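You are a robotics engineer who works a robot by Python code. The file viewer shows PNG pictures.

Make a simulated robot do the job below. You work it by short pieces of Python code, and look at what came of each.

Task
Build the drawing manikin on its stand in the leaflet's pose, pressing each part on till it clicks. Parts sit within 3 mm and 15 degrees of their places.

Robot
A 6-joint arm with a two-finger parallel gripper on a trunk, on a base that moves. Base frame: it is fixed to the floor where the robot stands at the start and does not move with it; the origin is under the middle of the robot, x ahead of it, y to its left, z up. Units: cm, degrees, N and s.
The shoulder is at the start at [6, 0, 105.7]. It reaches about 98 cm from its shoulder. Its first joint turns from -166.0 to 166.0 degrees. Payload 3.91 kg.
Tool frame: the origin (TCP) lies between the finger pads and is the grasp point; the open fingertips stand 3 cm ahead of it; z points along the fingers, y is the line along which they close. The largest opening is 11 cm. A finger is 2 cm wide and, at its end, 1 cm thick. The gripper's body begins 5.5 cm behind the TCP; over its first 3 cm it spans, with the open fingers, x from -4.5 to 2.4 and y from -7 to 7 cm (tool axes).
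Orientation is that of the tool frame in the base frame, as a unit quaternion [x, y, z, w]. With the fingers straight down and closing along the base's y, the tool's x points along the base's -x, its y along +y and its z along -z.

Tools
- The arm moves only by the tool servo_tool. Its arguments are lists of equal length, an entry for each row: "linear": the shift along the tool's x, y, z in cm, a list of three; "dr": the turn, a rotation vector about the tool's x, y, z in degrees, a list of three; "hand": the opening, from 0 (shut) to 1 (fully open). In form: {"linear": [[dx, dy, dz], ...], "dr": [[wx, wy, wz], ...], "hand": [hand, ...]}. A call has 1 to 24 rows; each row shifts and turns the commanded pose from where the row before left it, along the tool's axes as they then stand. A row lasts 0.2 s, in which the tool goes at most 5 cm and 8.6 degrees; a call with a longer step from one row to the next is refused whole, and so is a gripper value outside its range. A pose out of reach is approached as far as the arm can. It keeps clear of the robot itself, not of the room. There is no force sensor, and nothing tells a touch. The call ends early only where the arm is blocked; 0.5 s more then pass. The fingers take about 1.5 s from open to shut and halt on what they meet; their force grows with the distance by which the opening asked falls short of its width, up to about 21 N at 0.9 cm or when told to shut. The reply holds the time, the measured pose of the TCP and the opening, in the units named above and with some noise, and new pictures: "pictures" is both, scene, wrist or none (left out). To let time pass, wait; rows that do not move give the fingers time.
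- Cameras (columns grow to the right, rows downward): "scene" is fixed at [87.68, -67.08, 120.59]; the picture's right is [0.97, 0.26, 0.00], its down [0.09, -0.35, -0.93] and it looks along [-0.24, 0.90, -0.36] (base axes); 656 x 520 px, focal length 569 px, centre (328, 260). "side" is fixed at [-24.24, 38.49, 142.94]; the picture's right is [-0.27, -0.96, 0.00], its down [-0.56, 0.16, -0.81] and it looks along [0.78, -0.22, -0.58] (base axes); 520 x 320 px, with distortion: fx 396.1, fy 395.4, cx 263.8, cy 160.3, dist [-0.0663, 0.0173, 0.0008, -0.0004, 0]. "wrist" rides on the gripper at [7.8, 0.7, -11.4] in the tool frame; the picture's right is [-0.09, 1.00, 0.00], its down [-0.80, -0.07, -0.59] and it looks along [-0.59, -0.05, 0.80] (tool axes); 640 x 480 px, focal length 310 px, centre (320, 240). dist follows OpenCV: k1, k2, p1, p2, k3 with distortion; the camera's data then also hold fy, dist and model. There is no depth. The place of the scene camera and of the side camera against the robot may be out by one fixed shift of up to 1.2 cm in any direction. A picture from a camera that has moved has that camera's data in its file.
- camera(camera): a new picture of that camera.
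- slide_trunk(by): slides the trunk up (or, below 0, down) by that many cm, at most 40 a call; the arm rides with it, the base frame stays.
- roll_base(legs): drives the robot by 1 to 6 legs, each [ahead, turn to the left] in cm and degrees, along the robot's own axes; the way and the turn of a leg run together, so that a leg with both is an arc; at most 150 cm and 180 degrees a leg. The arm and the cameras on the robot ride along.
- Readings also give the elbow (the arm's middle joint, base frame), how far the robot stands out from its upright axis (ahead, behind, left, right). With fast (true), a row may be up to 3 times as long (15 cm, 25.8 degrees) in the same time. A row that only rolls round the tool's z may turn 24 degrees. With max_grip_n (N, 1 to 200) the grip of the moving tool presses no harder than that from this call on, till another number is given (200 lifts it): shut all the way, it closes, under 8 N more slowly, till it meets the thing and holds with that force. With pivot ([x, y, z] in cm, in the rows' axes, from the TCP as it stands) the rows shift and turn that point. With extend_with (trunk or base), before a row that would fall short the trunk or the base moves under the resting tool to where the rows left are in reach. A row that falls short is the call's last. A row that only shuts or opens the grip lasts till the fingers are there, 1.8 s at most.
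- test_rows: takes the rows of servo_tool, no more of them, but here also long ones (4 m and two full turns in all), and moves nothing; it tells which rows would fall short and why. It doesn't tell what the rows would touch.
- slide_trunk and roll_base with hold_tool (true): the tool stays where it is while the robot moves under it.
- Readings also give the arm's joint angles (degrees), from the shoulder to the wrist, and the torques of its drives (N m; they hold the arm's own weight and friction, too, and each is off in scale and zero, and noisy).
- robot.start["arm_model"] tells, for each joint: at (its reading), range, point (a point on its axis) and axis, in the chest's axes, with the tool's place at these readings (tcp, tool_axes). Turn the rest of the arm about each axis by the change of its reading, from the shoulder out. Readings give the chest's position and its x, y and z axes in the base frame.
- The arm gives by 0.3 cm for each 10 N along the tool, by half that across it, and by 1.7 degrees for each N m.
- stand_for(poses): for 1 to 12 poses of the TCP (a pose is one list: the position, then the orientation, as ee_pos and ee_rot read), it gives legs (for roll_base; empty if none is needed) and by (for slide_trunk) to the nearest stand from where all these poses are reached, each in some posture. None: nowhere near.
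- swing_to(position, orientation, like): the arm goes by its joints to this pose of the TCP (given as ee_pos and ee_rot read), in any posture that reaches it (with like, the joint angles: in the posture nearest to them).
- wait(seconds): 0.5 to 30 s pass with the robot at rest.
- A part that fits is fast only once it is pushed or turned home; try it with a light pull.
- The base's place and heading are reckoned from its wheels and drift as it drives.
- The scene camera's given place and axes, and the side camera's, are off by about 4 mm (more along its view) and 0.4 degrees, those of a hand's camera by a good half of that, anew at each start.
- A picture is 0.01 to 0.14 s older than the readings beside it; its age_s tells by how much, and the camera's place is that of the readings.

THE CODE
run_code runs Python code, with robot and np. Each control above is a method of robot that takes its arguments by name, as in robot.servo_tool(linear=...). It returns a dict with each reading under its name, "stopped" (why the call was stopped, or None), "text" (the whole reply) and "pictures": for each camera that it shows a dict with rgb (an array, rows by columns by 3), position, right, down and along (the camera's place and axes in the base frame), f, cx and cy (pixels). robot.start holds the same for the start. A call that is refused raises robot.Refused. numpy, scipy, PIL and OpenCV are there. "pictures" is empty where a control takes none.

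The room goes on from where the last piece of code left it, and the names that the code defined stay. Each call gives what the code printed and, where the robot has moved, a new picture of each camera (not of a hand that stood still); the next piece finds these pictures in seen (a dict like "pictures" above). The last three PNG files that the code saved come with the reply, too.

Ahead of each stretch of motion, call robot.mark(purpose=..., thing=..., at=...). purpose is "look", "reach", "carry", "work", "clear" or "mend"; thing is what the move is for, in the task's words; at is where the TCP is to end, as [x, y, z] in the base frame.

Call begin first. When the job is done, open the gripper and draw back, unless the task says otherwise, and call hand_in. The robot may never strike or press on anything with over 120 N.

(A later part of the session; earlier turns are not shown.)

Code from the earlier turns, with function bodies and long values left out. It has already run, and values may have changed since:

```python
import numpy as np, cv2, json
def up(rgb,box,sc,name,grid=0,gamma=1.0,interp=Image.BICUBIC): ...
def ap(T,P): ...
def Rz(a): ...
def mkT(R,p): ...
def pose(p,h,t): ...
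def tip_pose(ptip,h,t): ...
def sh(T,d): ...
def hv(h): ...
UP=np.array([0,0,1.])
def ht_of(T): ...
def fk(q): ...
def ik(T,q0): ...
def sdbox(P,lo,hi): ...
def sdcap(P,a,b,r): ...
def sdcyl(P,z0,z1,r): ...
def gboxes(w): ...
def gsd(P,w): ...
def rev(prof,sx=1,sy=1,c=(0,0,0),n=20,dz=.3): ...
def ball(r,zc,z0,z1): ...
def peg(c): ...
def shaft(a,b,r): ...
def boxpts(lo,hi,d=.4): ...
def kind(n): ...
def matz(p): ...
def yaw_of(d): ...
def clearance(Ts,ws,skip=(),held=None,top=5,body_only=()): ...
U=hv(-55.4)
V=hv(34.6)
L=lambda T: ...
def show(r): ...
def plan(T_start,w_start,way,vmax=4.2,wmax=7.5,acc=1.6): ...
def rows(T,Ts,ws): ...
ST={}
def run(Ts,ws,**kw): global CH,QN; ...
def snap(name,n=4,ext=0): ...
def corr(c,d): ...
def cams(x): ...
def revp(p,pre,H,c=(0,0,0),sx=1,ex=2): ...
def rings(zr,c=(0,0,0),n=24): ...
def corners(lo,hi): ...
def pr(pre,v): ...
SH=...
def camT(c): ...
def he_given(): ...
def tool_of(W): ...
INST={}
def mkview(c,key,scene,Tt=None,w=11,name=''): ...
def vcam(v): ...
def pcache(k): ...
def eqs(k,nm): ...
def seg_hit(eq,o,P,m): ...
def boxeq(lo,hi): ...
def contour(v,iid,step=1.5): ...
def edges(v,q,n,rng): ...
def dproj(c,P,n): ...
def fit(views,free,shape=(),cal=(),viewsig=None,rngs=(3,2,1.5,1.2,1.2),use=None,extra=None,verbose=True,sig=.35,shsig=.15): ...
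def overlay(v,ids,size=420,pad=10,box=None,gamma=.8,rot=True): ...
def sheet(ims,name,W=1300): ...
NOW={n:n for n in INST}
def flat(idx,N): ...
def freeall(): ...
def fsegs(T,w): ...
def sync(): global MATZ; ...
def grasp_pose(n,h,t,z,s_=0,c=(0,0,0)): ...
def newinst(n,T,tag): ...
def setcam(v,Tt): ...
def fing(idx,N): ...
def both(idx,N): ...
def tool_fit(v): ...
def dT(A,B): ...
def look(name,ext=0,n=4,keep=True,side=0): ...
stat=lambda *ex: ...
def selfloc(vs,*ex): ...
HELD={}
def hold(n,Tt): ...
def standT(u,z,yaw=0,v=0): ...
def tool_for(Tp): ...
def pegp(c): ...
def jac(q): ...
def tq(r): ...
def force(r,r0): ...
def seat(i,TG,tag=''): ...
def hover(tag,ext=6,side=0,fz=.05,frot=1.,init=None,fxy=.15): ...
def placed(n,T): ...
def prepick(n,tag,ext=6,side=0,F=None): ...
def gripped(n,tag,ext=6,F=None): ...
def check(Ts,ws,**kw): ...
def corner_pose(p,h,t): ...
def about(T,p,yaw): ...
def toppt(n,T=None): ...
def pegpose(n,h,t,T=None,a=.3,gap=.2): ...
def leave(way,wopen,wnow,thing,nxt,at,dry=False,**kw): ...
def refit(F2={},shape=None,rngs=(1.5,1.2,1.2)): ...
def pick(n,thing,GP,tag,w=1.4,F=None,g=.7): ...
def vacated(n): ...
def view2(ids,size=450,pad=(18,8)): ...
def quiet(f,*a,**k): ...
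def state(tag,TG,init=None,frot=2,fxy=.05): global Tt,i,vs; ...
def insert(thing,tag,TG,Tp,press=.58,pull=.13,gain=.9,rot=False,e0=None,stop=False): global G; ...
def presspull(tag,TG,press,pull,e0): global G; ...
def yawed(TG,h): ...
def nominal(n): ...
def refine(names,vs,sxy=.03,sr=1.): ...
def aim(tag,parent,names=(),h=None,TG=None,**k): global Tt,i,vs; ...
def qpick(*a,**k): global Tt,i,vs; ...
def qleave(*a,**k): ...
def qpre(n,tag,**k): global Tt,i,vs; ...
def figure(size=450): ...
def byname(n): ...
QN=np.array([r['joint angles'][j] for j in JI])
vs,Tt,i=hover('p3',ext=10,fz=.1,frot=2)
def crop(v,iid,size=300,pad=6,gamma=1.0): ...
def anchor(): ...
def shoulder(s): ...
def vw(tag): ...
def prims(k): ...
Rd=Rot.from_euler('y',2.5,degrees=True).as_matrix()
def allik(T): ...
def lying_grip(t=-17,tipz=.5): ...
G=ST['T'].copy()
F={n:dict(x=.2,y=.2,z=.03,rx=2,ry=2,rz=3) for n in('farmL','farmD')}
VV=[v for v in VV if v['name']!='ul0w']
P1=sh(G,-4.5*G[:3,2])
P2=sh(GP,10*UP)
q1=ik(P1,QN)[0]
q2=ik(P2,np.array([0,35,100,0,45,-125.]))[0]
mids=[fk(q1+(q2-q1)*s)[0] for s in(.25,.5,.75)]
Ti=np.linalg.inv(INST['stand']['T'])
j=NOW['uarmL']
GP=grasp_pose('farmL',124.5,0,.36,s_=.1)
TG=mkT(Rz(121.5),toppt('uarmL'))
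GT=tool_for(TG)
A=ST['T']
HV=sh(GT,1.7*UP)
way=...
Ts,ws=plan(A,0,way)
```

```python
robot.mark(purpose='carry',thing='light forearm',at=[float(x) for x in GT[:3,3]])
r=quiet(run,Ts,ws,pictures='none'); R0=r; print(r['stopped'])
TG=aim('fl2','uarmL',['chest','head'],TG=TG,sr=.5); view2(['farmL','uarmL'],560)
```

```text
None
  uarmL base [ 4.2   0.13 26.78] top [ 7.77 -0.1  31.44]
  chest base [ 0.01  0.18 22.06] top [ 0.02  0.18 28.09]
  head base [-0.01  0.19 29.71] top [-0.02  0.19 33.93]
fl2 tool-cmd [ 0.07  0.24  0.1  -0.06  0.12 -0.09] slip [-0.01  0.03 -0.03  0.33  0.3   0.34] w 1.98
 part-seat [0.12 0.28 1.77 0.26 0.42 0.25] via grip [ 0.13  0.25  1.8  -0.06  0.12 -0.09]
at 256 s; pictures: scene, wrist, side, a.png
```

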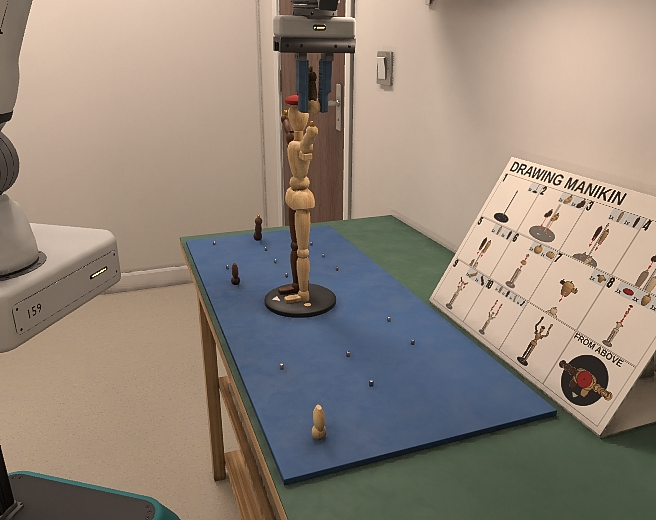

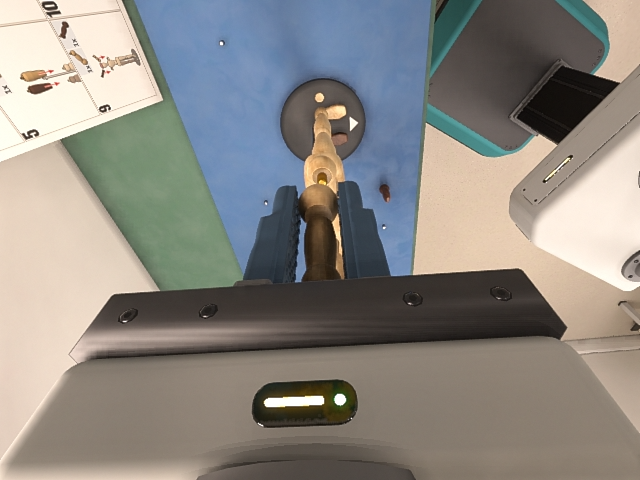

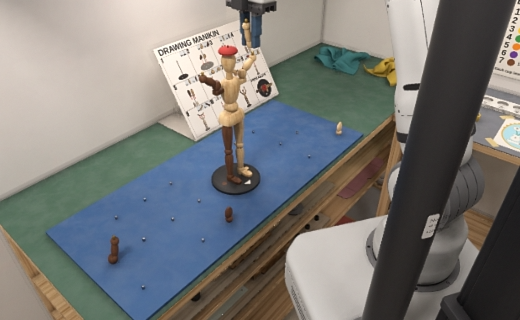

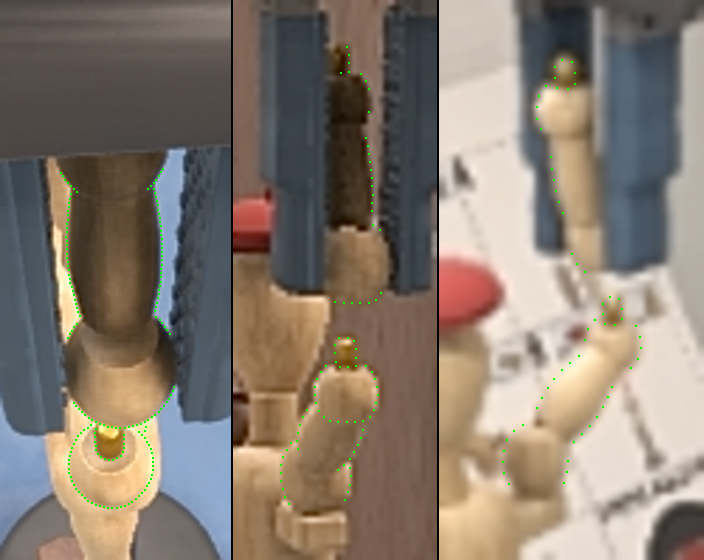

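```python
j=NOW['uarmL']; keep=INST[j]['T'].copy()
vs2=quiet(look,'fl3',20,side=12); quiet(selfloc,vs2,'farmL','uarmL')
for sel in(vs2[:1],vs2[1:2],vs2[2:],vs2):
    INST[j]['T']=mkT(Rz(-58.4),shoulder(1)); fit(sel,{j:dict(x=.01,y=.01,z=.02,rz=6)},rngs=(2,1.5,1.2),verbose=2); print('   elbow',ap(Ti,toppt('uarmL')).round(2),'shoulder',ap(Ti,shoulder(1)).round(2))
for nm in('chest','head','uarmD','pelvis','thighL','shinL','waist'):
    j2=NOW[nm]; k0=INST[j2]['T'].copy(); fit(vs2[1:2],{j2:dict(x=.2,z=.2)},rngs=(2,1.5,1.2),verbose=0); print(nm,dT(INST[j2]['T'],k0)[:3],ap(Ti,k0[:3,3]).round(2)); INST[j2]['T']=k0
print(SH['pelvis'],SH['stand'])
sheet([overlay(vs2[0],[j],size=600,box=(300,150,345,200)),overlay(vs2[1],[j,NOW['chest']],size=600,box=(290,110,325,165))],'a.png',W=1500)
```

```text
uarmL@on [ 61.382  20.179 103.947] yaw -59.2 lean [0. 0.] sd [0.01 0.01 0.02 0.2 ] fl3w:67/0.29
   elbow [ 7.78 -0.11 31.43] shoulder [ 4.21  0.14 26.76]
uarmL@on [ 61.389  20.169 103.923] yaw -59.5 lean [0. 0.] sd [0.01 0.01 0.02 0.46] fl3s:53/0.22
   elbow [ 7.8  -0.12 31.4 ] shoulder [ 4.21  0.14 26.76]
uarmL@on [ 61.389  20.169 103.924] yaw -58.1 lean [0. 0.] sd [0.01 0.01 0.02 0.99] fl3d:40/0.18
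   elbow [ 7.8  -0.03 31.4 ] shoulder [ 4.21  0.14 26.76]
uarmL@on [ 61.382  20.18  103.944] yaw -59.3 lean [0. 0.] sd [0.01 0.01 0.02 0.19] fl3w:66/0.29 fl3s:54/0.23 fl3d:40/0.21
   elbow [ 7.78 -0.11 31.42] shoulder [ 4.21  0.14 26.76]
chest [-0.01  0.   -0.02] [ 0.01  0.18 22.06]
head [-0.02  0.   -0.06] [-0.01  0.19 29.71]
uarmD [0.02 0.   0.02] [-4.19  0.23 26.78]
pelvis [-0.02  0.    0.04] [ 0.    0.2  16.82]
thighL [-0.02  0.   -0.12] [2.  0.  9.8]
shinL [-0.01  0.    0.01] [2.  0.  1.8]
waist [-0.01  0.    0.02] [ 0.    0.2  19.85]
{'H': np.float64(3.020444490233573), 'sx': np.float64(1.5631262417244172), 'ex': np.float64(3.3206350507860227), 'r0': np.float64(1.8425701825141787), 'r1': np.float64(2.0751231220070885), 'r2': np.float64(2.1320903029761924), 'r3': np.float64(2.092582663516548), 'r4': np.float64(1.9465146374455402), 'r5': np.float64(1.7003400376382976), 'r6': np.float64(1.3908415177448072), 'cy': 0.0, 'cx': 0.0, 'ty': 0.0, 'by': 0.0} {'R': np.float64(6.56327027849135), 't': np.float64(1.2604122120743946), 'hip': np.float64(1.9950764349088446), 'back': np.float64(1.3939344521955568), 'rr': np.float64(0.2939649498084419), 'Hr': np.float64(17.20002020186317), 'dot': np.float64(4.298113671671446), 'rd': np.float64(0.6061303925122363), 'R2': np.float64(5.765380342646519), 't2': np.float64(0.5491114927676175)}
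at 256 s; pictures: a.png
```

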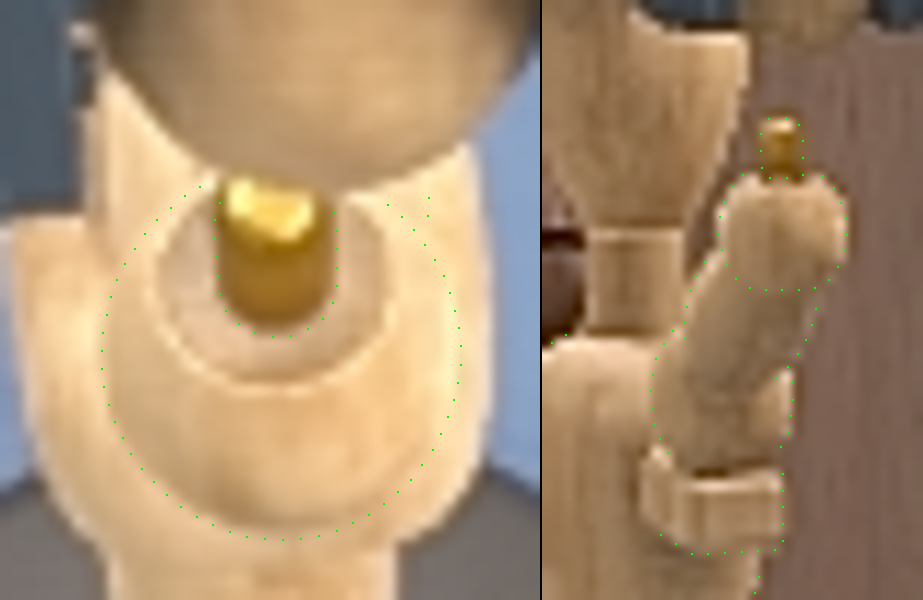

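```python
print('elbow',ap(Ti,toppt('uarmL')).round(2))
TG=mkT(Rz(116.6),toppt('uarmL')); Tp=INST[i]['T'].copy(); print(dT(Tp,TG))
ok=insert('light forearm','fl',TG,Tp,press=.48,pull=.13,gain=.9,rot=(.5,.5,1.)); print(ok)
view2(['farmL','uarmL'],560)
```

```text
elbow [ 7.78 -0.11 31.42]
[0.11 0.29 1.78 0.28 0.41 5.15]
on peg: F [-0.1  1.1 -0.3] dz 0.19
flp F [-0.2  1.6 -7.4] give 0.53 part in seat [-0.04 -0.01 -0.07] [-0.2  0.1  0.2] slip [-0.01  0.02 -0.06  0.09  0.35  0.48] w 1.98
flq F [ 0.7 -1.2  2.9] give -0.05 part in seat [-0.03 -0.01 -0.03] [0.2 0.8 0.7] slip [-0.   -0.   -0.04 -0.78  0.05  0.95] w 1.98
rose 0.04
True
at 260 s; pictures: scene, wrist, side, a.png
```

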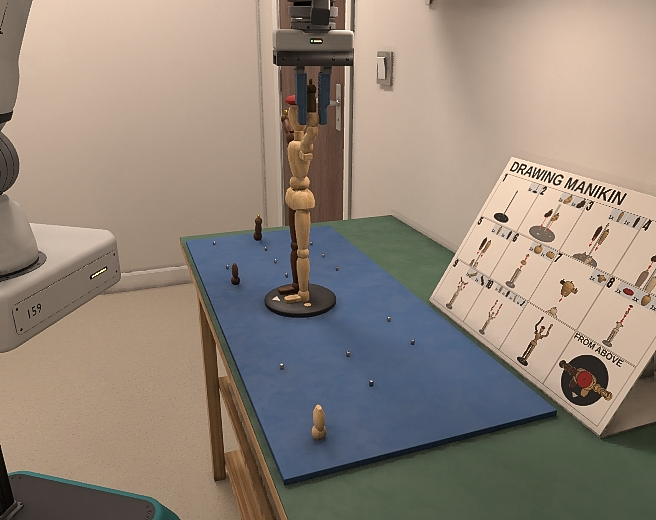

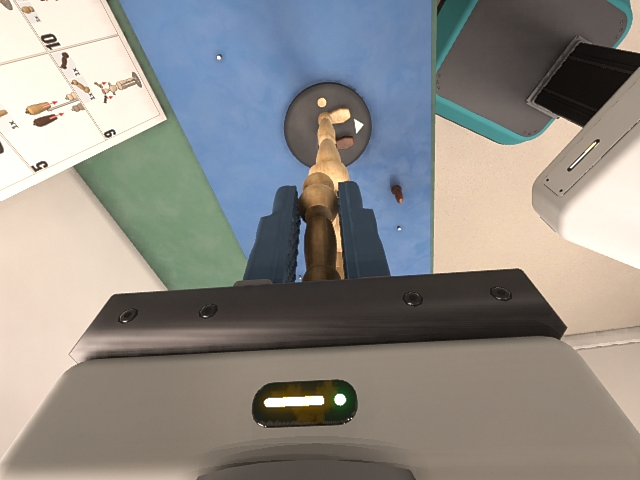

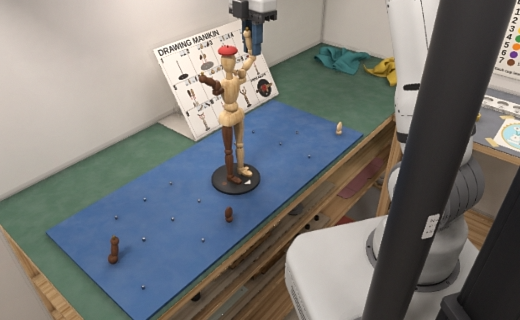

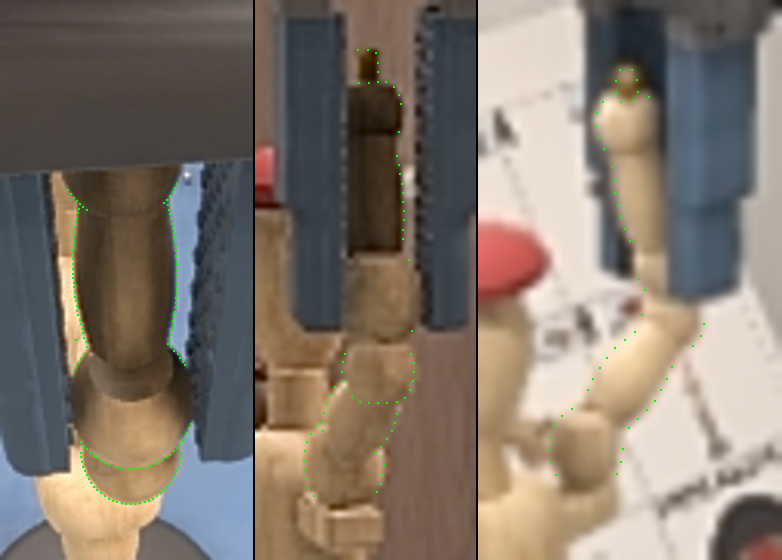

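```python
placed('farmL',mkT(Rz(117.0),TG[:3,3]))
GP=grasp_pose('farmD',124.0,0,.36); HV=sh(GP,2.8*UP); GF=G.copy()
way=[dict(T=sh(G,8.3*UP-.6*U),w=3.4,v=3,r=1.5),dict(T=pose(G[:3,3]+8.5*UP-22*U,122,0),w=3.6,r=7),dict(T=sh(GP,14*UP),w=3.6,r=5),dict(T=HV,w=3.6,v=2.5)]
leave(way,3.3,2.,'light forearm','dark forearm',GP,dry=True,top=7)
GT=mkT(Rz(-55.4),toppt('uarmD'))@np.linalg.inv(INST['farmD']['T'])@GP; print(ht_of(GT),clearance([GT,sh(GT,-.4*UP)],[3.2,2],skip=('farmD',),top=6),ik(GT,QN)[0].round())
```

```text
26 rows; ik err 0.00 qend [-67.  48.  90.   0.  42. -57.] max dq [5. 4. 4. 0. 4. 4.] J6 range 42.0 84.0
 clear(60): farmL -0.20 tip-@0; uarmL 0.41 tip-@1; farmD 0.99 tip-@59; mat 3.16 tip+@59; beret 4.51 tip+@5; chest 4.99 tip-@1; head 5.17 tip+@3
 arm clear (10.7, 'fore2', 2)
[125.752  -2.581  -0.508] uarmD 0.32 tip+@1; chest 4.65 tip+@1; beret 4.79 fin+@1; head 5.16 tip+@1; neck 6.34 tip+@1; farmL 8.48 cam@1 [-38.  14.  95.  -3.  70. -86.]
at 260 s; pictures: none, as the robot has not moved
```

```python
qleave(way,3.3,2.,'light forearm','dark forearm',GP,top=4)
qpre('farmD','fd0',F=dict(x=.3,y=.3,rx=1,ry=1,rz=4))
j=NOW['farmL']; fit(vs[1:],{j:dict(x=.02,y=.02,z=.1,rx=.5,ry=.5,rz=4)},rngs=(2,1.5,1.2)); print('base',ap(Ti,INST[j]['T'][:3,3]).round(2),'wrist',ap(Ti,toppt('farmL')).round(2))
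sheet([overlay(vs[0],['farmD'],size=420,pad=15),overlay(vs[1],['farmD'],size=420,pad=6),overlay(vs[1],[j,NOW['uarmL']],size=420,pad=6),crop(vs[1],j,420,10)],'a.png',W=1700)
```

```text
26 rows; ik err 0.00 qend [-67.  48.  90.   0.  42. -57.] max dq [5. 4. 4. 0. 4. 4.] J6 range 42.0 84.0
 clear(60): farmL -0.20 tip-@0; uarmL 0.41 tip-@1; farmD 0.99 tip-@59; mat 3.16 tip+@59
 arm clear (10.7, 'fore2', 2)
 tool fit-cmd [ 0.09  0.07 -0.03 -0.04  0.01 -0.11]
farmD [38.321 54.988 75.765] yaw -58.4 lean [ 2.  -1.7] sd [0.01 0.01 0.28 0.4  1.35] fd0w:156/0.18 fd0s:39/0.26 fd0d:10/0.30
 moved [-0.07  0.01  0.   -0.17  0.16 -1.26]
farmL@on [ 63.218  17.094 108.554] yaw 117.4 lean [-0.  0.] sd [0.02 0.02 0.03 0.47 0.44 1.89] fd0s:63/0.15 fd0d:8/0.41
base [ 7.78 -0.1  31.39] wrist [ 6.38  0.07 37.4 ]
at 266 s; pictures: scene, wrist, side, a.png
```

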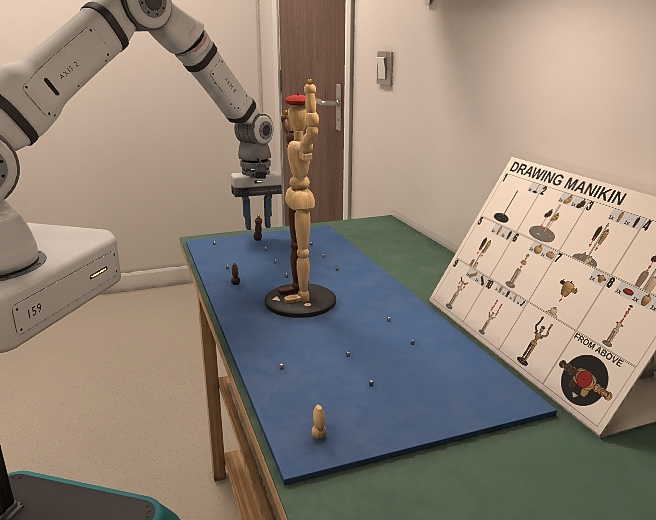

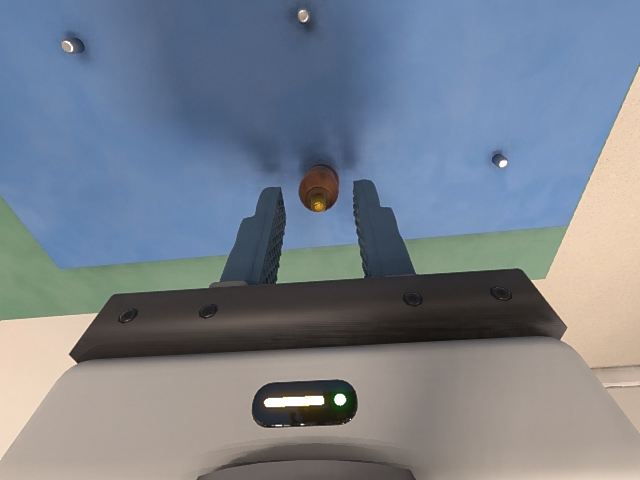

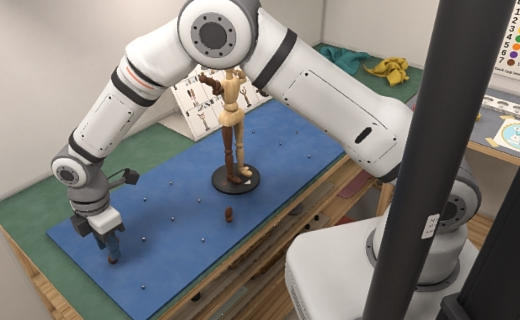

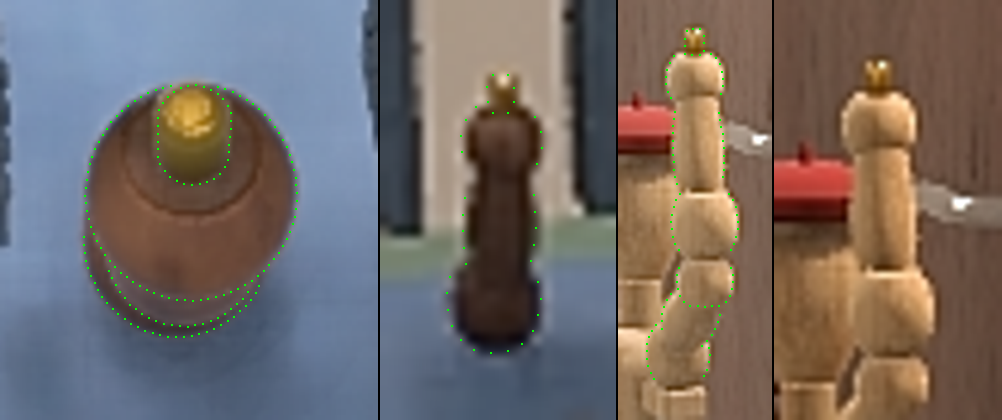

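```python
INST['farmD']['T']=mkT(Rz(-55.6)@Rd,INST['farmD']['T'][:3,3]); fit(vs,{'farmD':dict(x=.2,y=.2,rz=1.5)},rngs=(2,1.5,1.2))
GP=grasp_pose('farmD',124.4,0,.36,s_=-.05)
qpick('farmD','dark forearm',GP,'fd1',w=3.0,F=dict(x=.15,y=.15,z=.01,rx=1,ry=1,rz=1.5)); view2(['farmD'],420); print(HELD['T'].round(3))
vacated('farmD')
TG=mkT(Rz(-55.6),toppt('uarmD')); GT=tool_for(TG); print(ht_of(GT),GT[:3,3])
A=ST['T']; HV=sh(GT,1.7*UP)
way=[dict(T=sh(A,2*UP),v=1.2,r=.7),dict(T=mkT(GT[:3,:3],A[:3,3]+18*UP+4*U),r=8),dict(T=sh(GT,4.5*UP-6*U),r=3),dict(T=sh(GT,3.8*UP),r=1.5,v=2.5),dict(T=HV,v=1.2)]
Ts,ws=plan(A,0,way); check(Ts,[2.]*len(Ts),held=('farmD',HELD['T'],'pin_farmD'),top=7)
```

```text
farmD [38.332 54.992 75.765] yaw -56.3 lean [ 1.4 -2.1] sd [0.01 0.01 0.36] fd0w:154/0.19 fd0s:39/0.25 fd0d:10/0.28
F [ 1.3  1.  -0.3]
 moved by grip [-0.01 -0.02  0.   -0.94  0.37  0.88] in tool [0.082 0.005 3.42 ] axis [ 0.033 -0.016 -0.999]
 corner over top [-0.47  0.52 -5.54] tip [-1.03  1.35 -5.53] w 2.01
[[ 0.999 -0.004  0.033  0.082]
 [-0.003 -1.    -0.016  0.005]
 [ 0.033  0.016 -0.999  3.42 ]
 [ 0.     0.     0.     1.   ]]
[124.205  -1.907  -0.936] [ 54.505  30.225 112.002]
18 rows; ik err 0.00 qend [-38.  14.  93.  -2.  72. -85.] max dq [3. 4. 2. 1. 4. 3.] J6 range 39.0 76.0
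 clear(42): pin_farmD 0.76 tip-@0; uarmD 0.95 held@41; mat 1.22 tip+@0; beret 4.76 tip-@40; head 5.28 tip-@41; pin_beret 5.40 tip+@0; chest 6.59 tip+@41
 arm clear (16.5, 'fore2', 17)
at 267 s; pictures: scene, wrist, side, a.png
```

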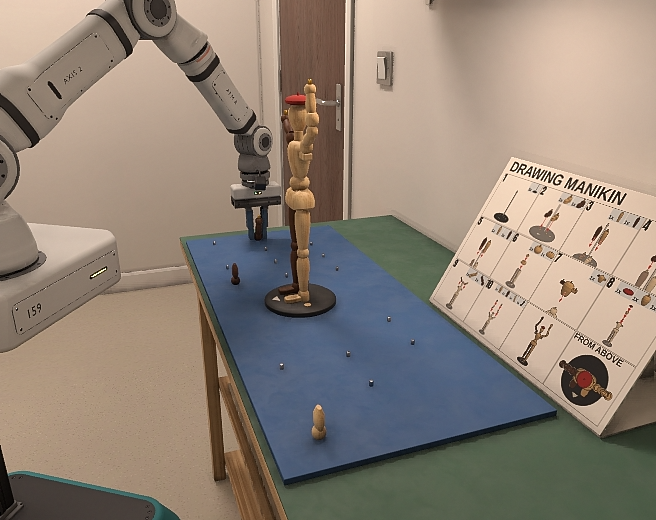

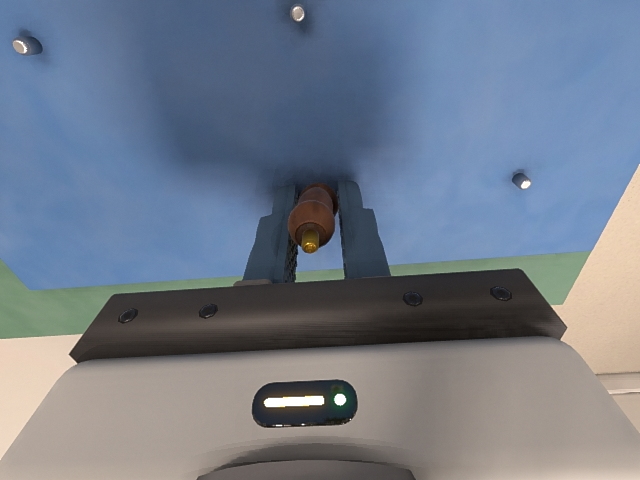

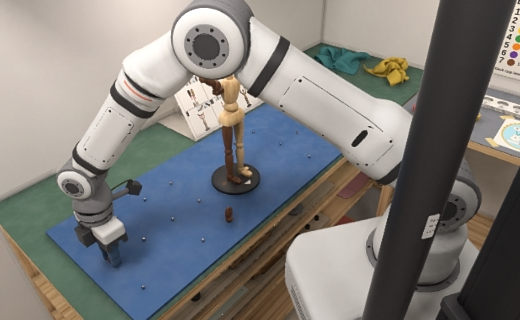

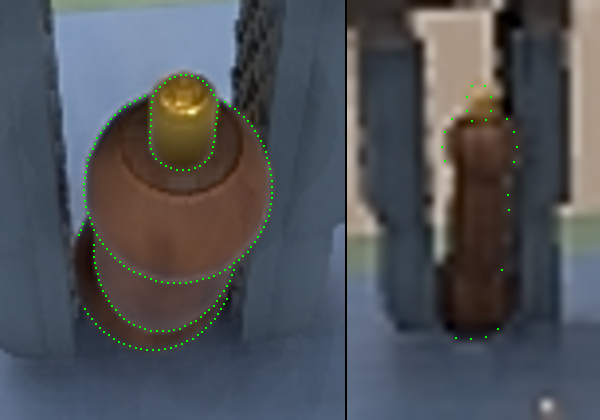

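```python
robot.mark(purpose='carry',thing='dark forearm',at=[float(x) for x in GT[:3,3]])
r=quiet(run,Ts,ws,pictures='none'); R0=r; print(r['stopped'])
TG=aim('fd2','uarmD',['chest','beret'],TG=TG,sr=.5); view2(['farmD','uarmD'],560)
```

```text
None
  uarmD base [-4.21  0.21 26.78] top [-7.79  0.22 31.43]
  chest base [ 0.01  0.18 22.07] top [ 0.03  0.18 28.09]
  beret base [ 0.03  0.15 33.96] top [ 0.03  0.15 35.36]
fd2 tool-cmd [0.06 0.31 0.12 0.07 0.01 0.13] slip [-0.01 -0.01 -0.03 -0.35 -0.23  1.16] w 2.01
 part-seat [ 0.06  0.3   1.78 -0.28 -0.21  1.3 ] via grip [0.07 0.31 1.81 0.07 0.01 0.13]
at 271 s; pictures: scene, wrist, side, a.png
```

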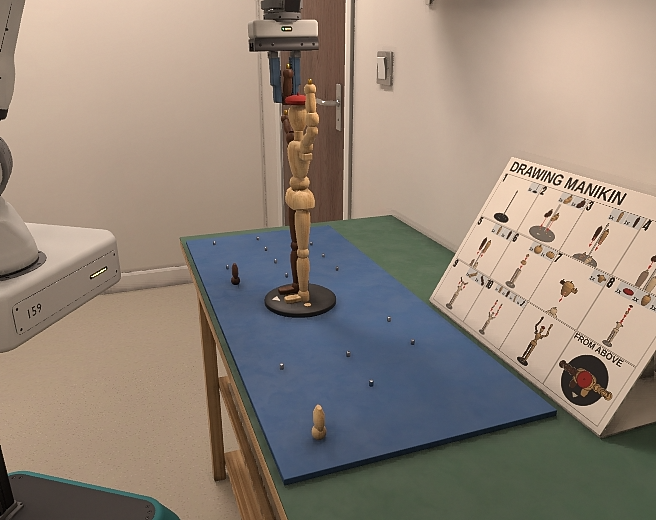

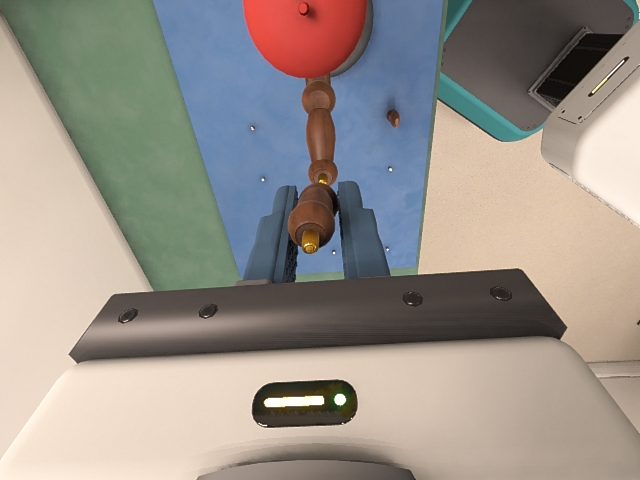

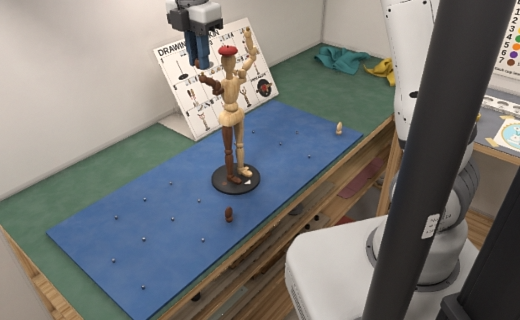

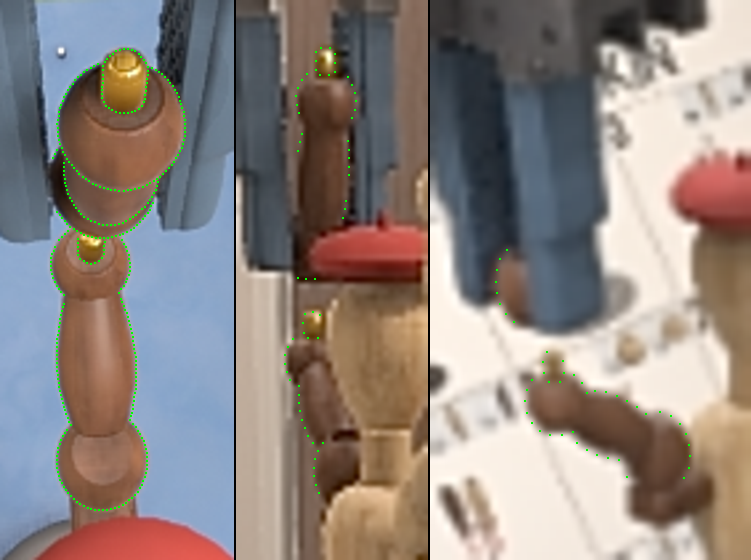

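```python
ok=insert('dark forearm','fd',TG,INST[i]['T'],press=.48,pull=.13,gain=.88,rot=(.5,.5,.7)); print(ok)
view2(['farmD','uarmD'],560)
```

```text
on peg: F [-0.2  0.1  0.3] dz 0.20
fdp F [ 1.4 -2.2 -6.3] give 0.63 part in seat [ 0.06 -0.02 -0.07] [ 0.2 -1.   1.4] slip [-0.02 -0.02 -0.13 -1.05 -0.73  2.11] w 2.01
fdq F [0.5 1.1 4.5] give -0.01 part in seat [ 0.07 -0.02  0.02] [ 0.2 -0.6  1.9] slip [-0.02 -0.02 -0.11 -0.4  -0.52  2.56] w 2.01
rose 0.09
False
at 275 s; pictures: scene, wrist, side, a.png
```

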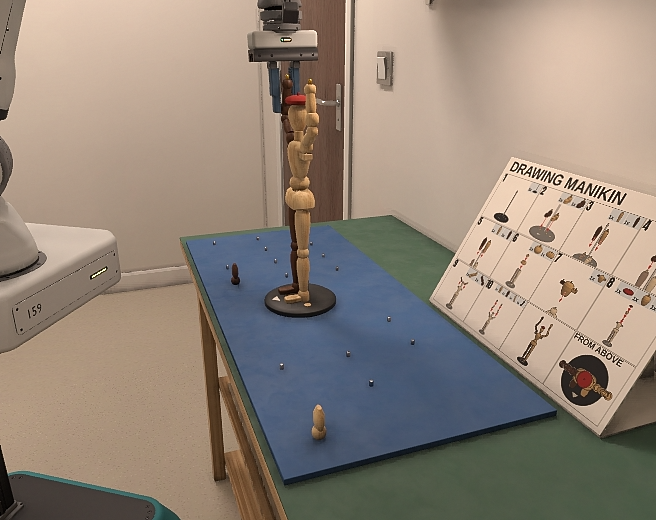

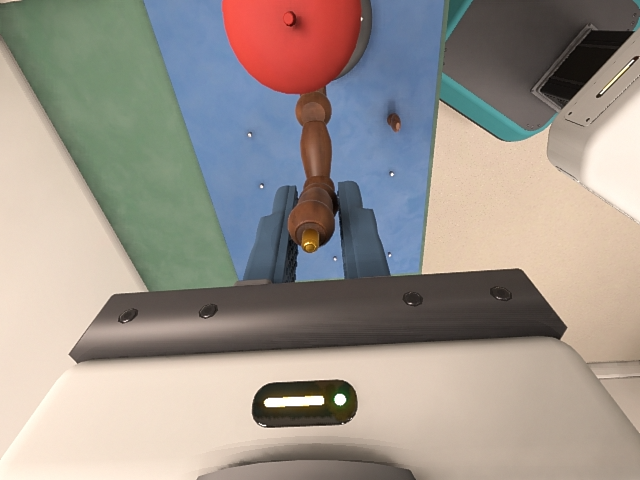

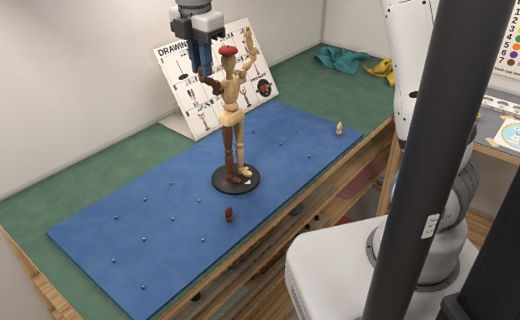

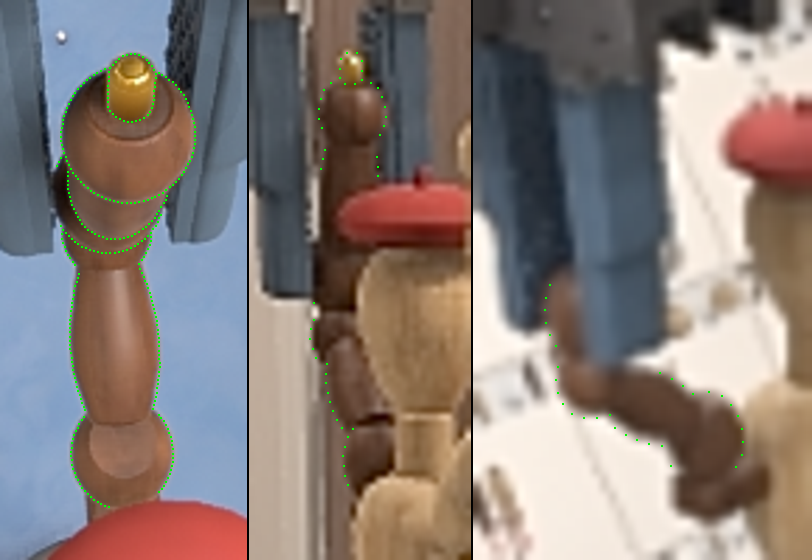

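```python
for tag,nm in(('fd2','farmD'),('fdp','farmD'),('fdq','farmD'),('flp','farmL'),('flq','farmL')):
    VV=vw(tag); j=VV[0]['scene'][nm]; keep=INST[j]['T'].copy(); seatp=toppt('uarm'+nm[-1])
    out=[]
    for sel,F in((VV[1:2],dict(x=.1,z=.3)),(VV[1:],dict(x=.1,y=.1,z=.3))):
        INST[j]['T']=keep.copy(); fit(sel,{j:F},rngs=(2,1.5,1.2),verbose=0); out.append((INST[j]['T'][:3,3]-seatp).round(2))
    INST[j]['T']=keep
    j2=NOW['uarm'+nm[-1]]; k2=INST[j2]['T'].copy(); fit(VV[1:],{j2:dict(x=.1,y=.1,z=.2)},rngs=(2,1.5,1.2),verbose=0); du=dT(INST[j2]['T'],k2)[:3]; INST[j2]['T']=k2
    print(tag,out,'upper arm',du,'ee z',round(VV[0]['ee'][2,3],2),'cmd z',round(VV[0]['cmd'][2,3],2))
sheet([up(vw(t)[1]['c']['rgb'],(272,68,312,140),9,None,gamma=.7) for t in('fdp','fdq')]+[up(vw(t)[0]['c']['rgb'],(290,150,345,260),6,None,gamma=.7).rotate(180) for t in('fd2','fdp','fdq')],'a.png',W=1800)
```

```text
fd2 [array([0.07, 0.3 , 1.68]), array([0.07, 0.32, 1.68])] upper arm [ 0.04 -0.01  0.02] ee z 113.84 cmd z 113.7
fdp [array([-0.05, -0.06, -0.1 ]), array([-0.06, -0.02, -0.09])] upper arm [-0.    0.01 -0.01] ee z 112.07 cmd z 111.44
fdq [array([ 0.06, -0.07, -0.06]), array([ 0.05, -0.04, -0.05])] upper arm [ 0.05 -0.02  0.05] ee z 112.14 cmd z 112.15
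flp [array([ 0.05, -0.03, -0.12]), array([ 0.06, -0.09, -0.08])] upper arm [ 0.04 -0.01 -0.06] ee z 111.98 cmd z 111.41
flq [array([ 0.04, -0.03, -0.04]), array([ 0.04, -0.02,  0.  ])] upper arm [0.04 0.02 0.04] ee z 112.02 cmd z 112.02
at 275 s; pictures: a.png
```

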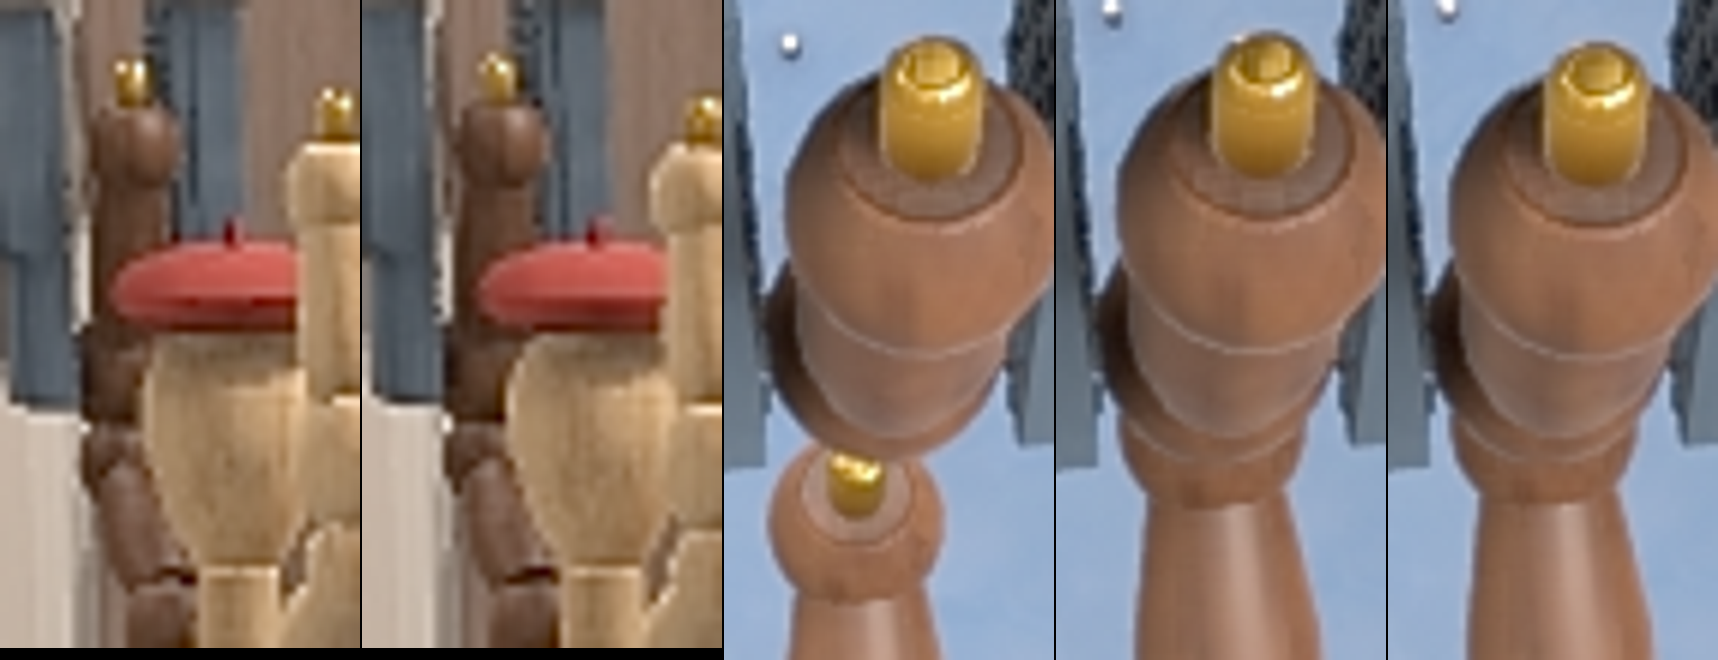

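```python
placed('farmD',mkT(Rz(-54.6),TG[:3,3]))
GP=grasp_pose('handD',124.5,0,1.5); HV=sh(GP,2.6*UP); GF=G.copy()
way=[dict(T=sh(G,1.5*UP-4*U),w=3.3,v=2.5,r=1.5),dict(T=pose(G[:3,3]+0*UP-8*U-9*V,124.5,0),w=3.2,r=5),dict(T=sh(GP,13*UP-1.5*U-2*V),w=3.2,r=5),dict(T=HV,w=3.2,v=2.5)]
leave(way,3.3,2.,'dark forearm','dark hand',GP,dry=True,top=8)
Ts,ws=plan(G,3.3,way); print(clearance(Ts[1:],ws[1:],top=4),'|',clearance(Ts[4:],ws[4:],top=4))
```

```text
18 rows; ik err 0.00 qend [-45.  30. 128.   0.  22. -80.] max dq [2. 4. 7. 1. 7. 2.] J6 range 22.0 71.0
 clear(37): farmD -0.25 tip-@1; uarmD 0.51 tip-@1; handD 1.19 tip-@36; mat 4.09 tip+@36; beret 4.63 tip-@0; pin_kneeD 4.65 tip+@36; chest 4.98 tip-@1; head 5.01 tip-@0
 arm clear (4.2, 'fore2', 15)
handD 1.19 tip-@13; farmD 1.27 tip-@0; uarmD 2.21 tip-@0; mat 4.09 tip+@13 | handD 1.19 tip-@10; mat 4.09 tip+@10; pin_kneeD 4.65 tip+@10; farmD 4.79 wrist@10
at 275 s; pictures: none, as the robot has not moved
```

```python
qleave(way,3.3,2.,'dark forearm','dark hand',GP,top=4)
qpre('handD','hd0')
j=NOW['farmD']; fit(vs[1:],{j:dict(x=.02,y=.02,z=.1,rx=.5,ry=.5,rz=4)},rngs=(2,1.5,1.2)); print('base',ap(Ti,INST[j]['T'][:3,3]).round(2),'wrist',ap(Ti,toppt('farmD')).round(2))
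sheet([overlay(vs[0],['handD'],size=420,pad=15),overlay(vs[1],['handD'],size=420,pad=6),overlay(vs[2],['handD'],size=420,pad=6),overlay(vs[1],[j,NOW['uarmD']],size=420,pad=6)],'a.png',W=1700)
```

```text
18 rows; ik err 0.00 qend [-45.  30. 128.   0.  22. -80.] max dq [2. 4. 7. 1. 7. 2.] J6 range 22.0 71.0
 clear(37): farmD -0.25 tip-@1; uarmD 0.51 tip-@1; handD 1.19 tip-@36; mat 4.09 tip+@36
 arm clear (4.2, 'fore2', 15)
 tool fit-cmd [ 0.14  0.28 -0.02 -0.04 -0.29 -0.18]
handD [43.975 28.435 75.746] yaw 126.0 lean [0. 0.] sd [0.01 0.01 1.69] hd0w:110/0.26 hd0s:35/0.10 hd0d:15/0.10
 moved [-0.01 -0.    0.    0.   -0.    1.81]
farmD@on [ 54.646  30.1   108.597] yaw -55.4 lean [-0.1  0.1] sd [0.02 0.02 0.04 0.4  0.42 2.06] hd0s:40/0.24 hd0d:32/0.28
base [-7.79  0.23 31.43] wrist [-6.39  0.23 37.44]
at 279 s; pictures: scene, wrist, side, a.png
```

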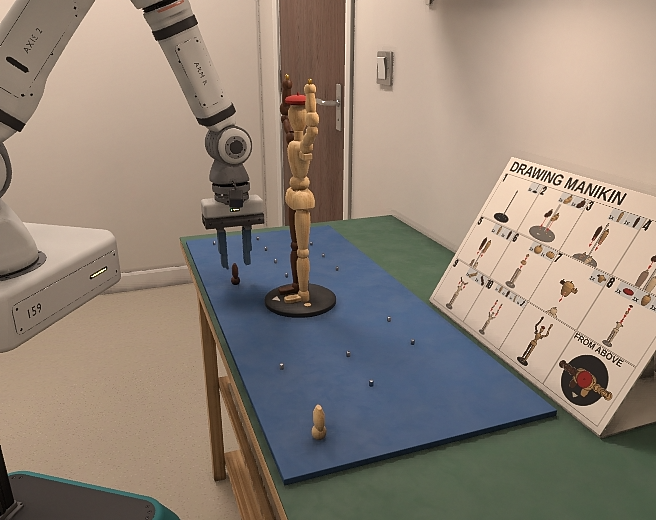

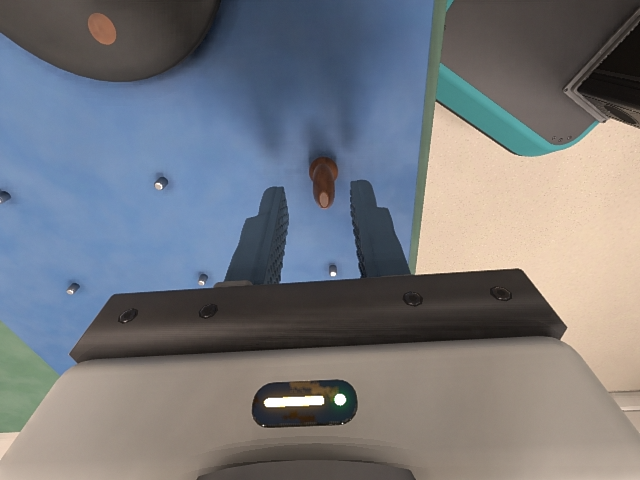

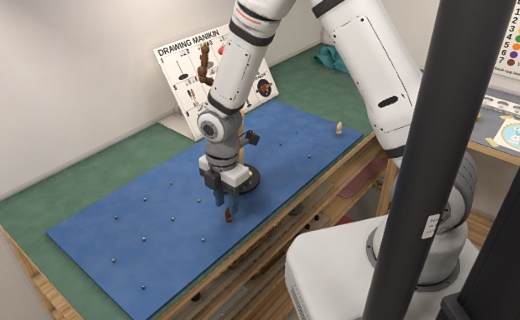

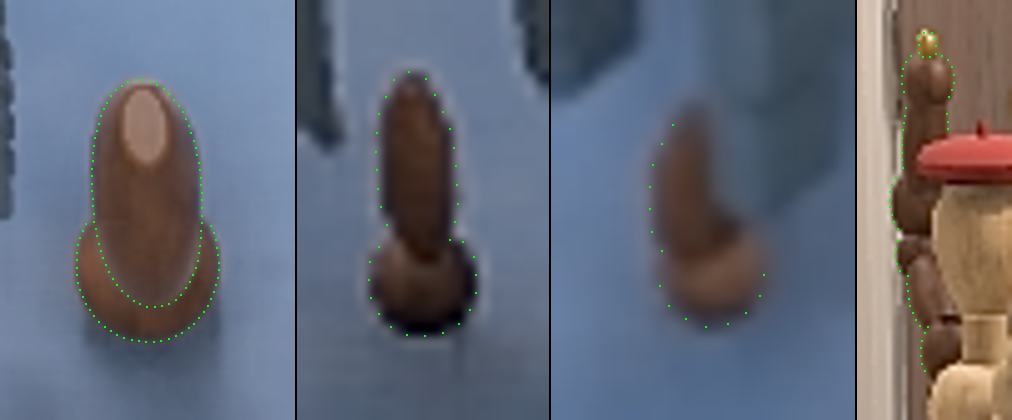

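```python
GP=grasp_pose('handD',124.6,0,1.58)
qpick('handD','dark hand',GP,'hd1',w=2.4,g=.8); view2(['handD'],420); print(HELD['T'].round(3))
vacated('handD')
TG=mkT(Rz(124.6),toppt('farmD')); GT=tool_for(TG); print(ht_of(GT),GT[:3,3])
A=ST['T']; HV=sh(GT,1.7*UP)
way=[dict(T=sh(A,2*UP),v=1.2,r=.7),dict(T=mkT(GT[:3,:3],A[:3,3]+22*UP-1*U-1.5*V),r=8),dict(T=sh(GT,4.5*UP-4*U-6*V),r=3.5),dict(T=sh(GT,3.8*UP),r=1.5,v=2.5),dict(T=HV,v=1.2)]
Ts,ws=plan(A,0,way); check(Ts,[1.2]*len(Ts),held=('handD',HELD['T'],'pin_handD'),top=7)
```

```text
F [-0.9 -0.1 -1.5]
 moved by grip [ 0.    0.01  0.    0.43  0.01 -0.07] in tool [-0.053  0.003  4.753] axis [ 0.008 -0.001 -1.   ]
 corner over top [ 0.59 -0.85  0.28] tip [ 0.02 -0.03  0.28] w 1.11
[[-1.     0.02   0.008 -0.053]
 [ 0.02   1.    -0.001  0.003]
 [-0.008 -0.001 -1.     4.753]
 [ 0.     0.     0.     1.   ]]
[123.456  -0.468  -0.052] [ 55.446  28.936 119.36 ]
18 rows; ik err 0.00 qend [-36.  13.  83.  -0.  84. -88.] max dq [2. 5. 7. 1. 7. 2.] J6 range 18.0 87.0
 clear(42): farmD 0.95 held@41; pin_handD 1.66 tip-@0; mat 2.42 tip+@0; pin_kneeD 3.41 held@0; uarmD 4.24 rail@17; pelvis 6.44 cam@1; beret 6.85 tip-@41
 arm clear (4.0, 'fore2', 3)
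at 281 s; pictures: scene, wrist, side, a.png
```

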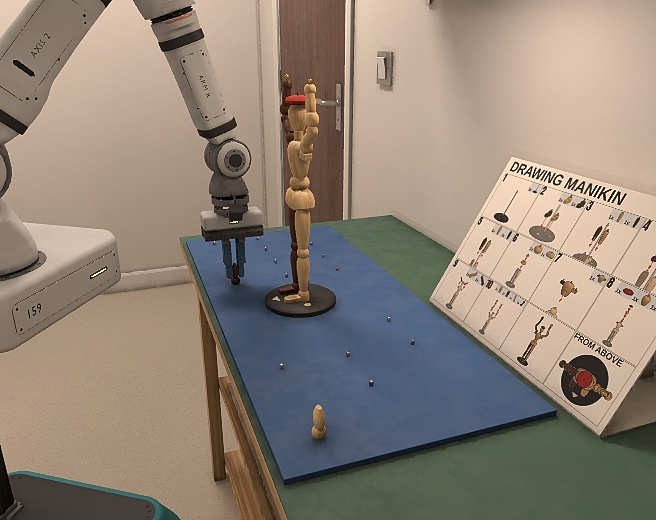

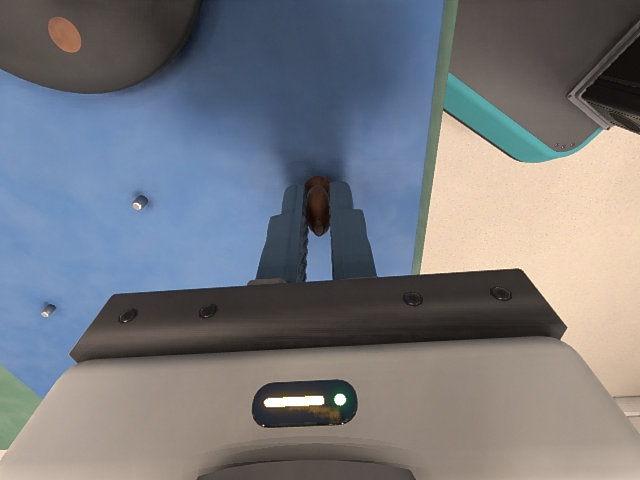

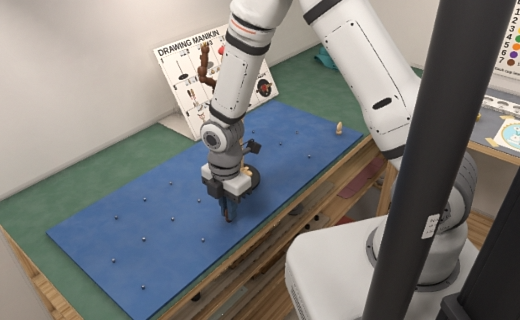

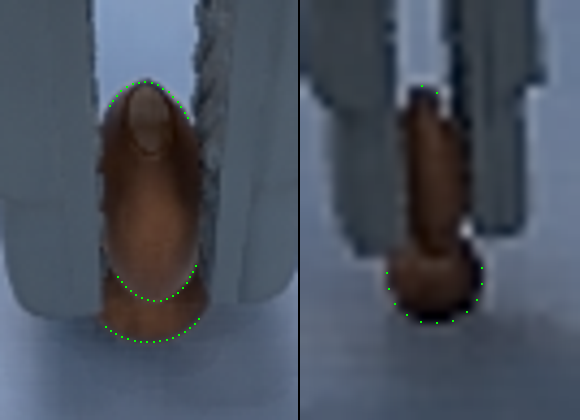

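```python
robot.mark(purpose='carry',thing='dark hand',at=[float(x) for x in GT[:3,3]])
r=quiet(run,Ts,ws,pictures='none'); R0=r; print(r['stopped'])
TG=aim('hd2','farmD',['uarmD'],TG=TG,sr=.4); view2(['handD','farmD'],560)
```

```text
None
  farmD base [-7.79  0.23 31.43] top [-6.4   0.22 37.44]
  uarmD base [-4.2   0.21 26.78] top [-7.77  0.22 31.44]
hd2 tool-cmd [ 0.06  0.19  0.18  0.04 -0.17 -0.06] slip [ 0.    0.01 -0.01  0.21 -0.04 -0.55] w 1.11
 part-seat [ 0.09  0.2   1.88  0.25 -0.2  -0.61] via grip [ 0.08  0.19  1.89  0.04 -0.17 -0.06]
at 285 s; pictures: scene, wrist, side, a.png
```

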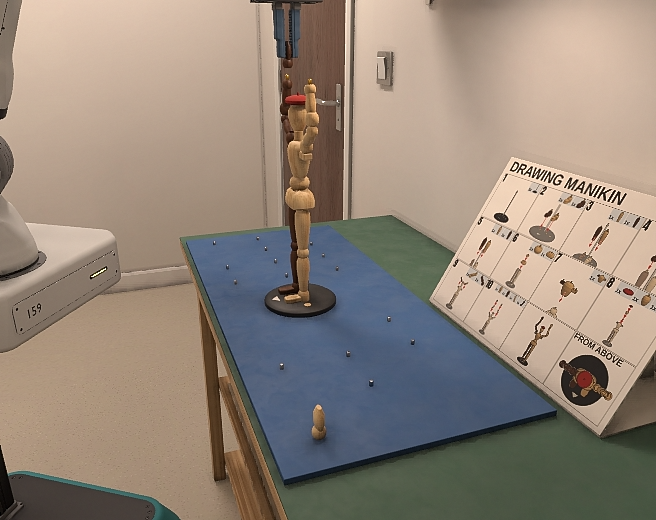

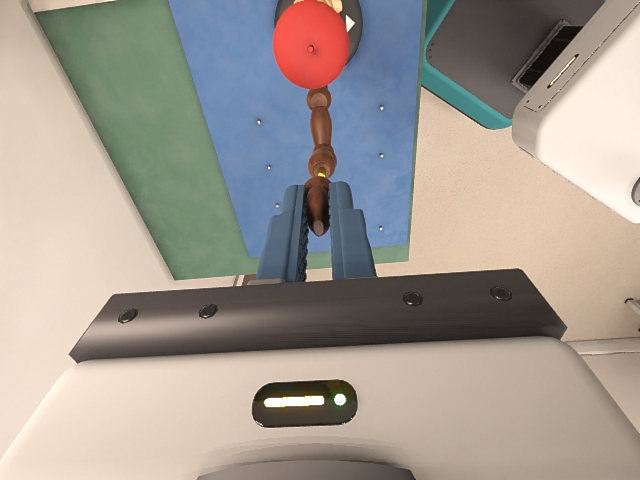

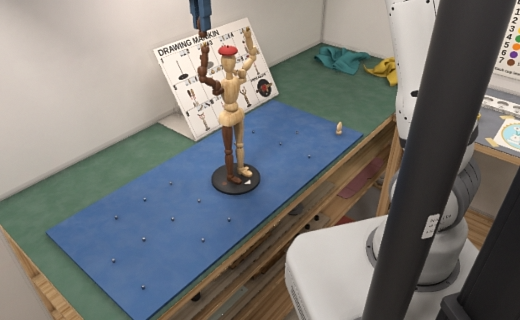

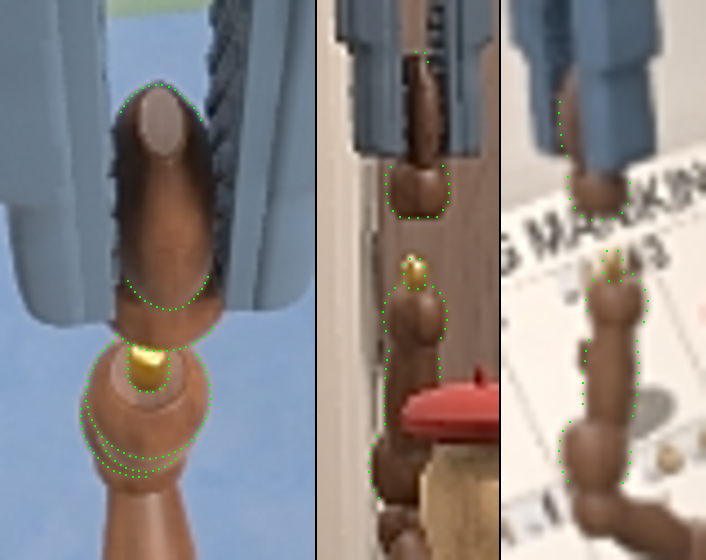

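```python
ok=insert('dark hand','hd',TG,INST[i]['T'],press=.46,pull=.13,gain=.88); print(ok)
view2(['handD','farmD'],560)
```

```text
on peg: F [ 0.3 -0.1 -0.9] dz 0.17
hdp F [  2.1  -0.2 -10.7] give 0.60 part in seat [ 0.02 -0.01 -0.05] [-0.3 -0.9 -0.1] slip [-0.03  0.05 -0.02  0.62  0.53 -0.07] w 1.11
hdq F [-0.5  0.7  3.9] give 0.01 part in seat [ 0.01 -0.02 -0.01] [-0.2 -0.3 -0.3] slip [-0.01  0.05 -0.07  0.33  0.04 -0.24] w 1.11
rose 0.04
True
at 288 s; pictures: scene, wrist, side, a.png
```

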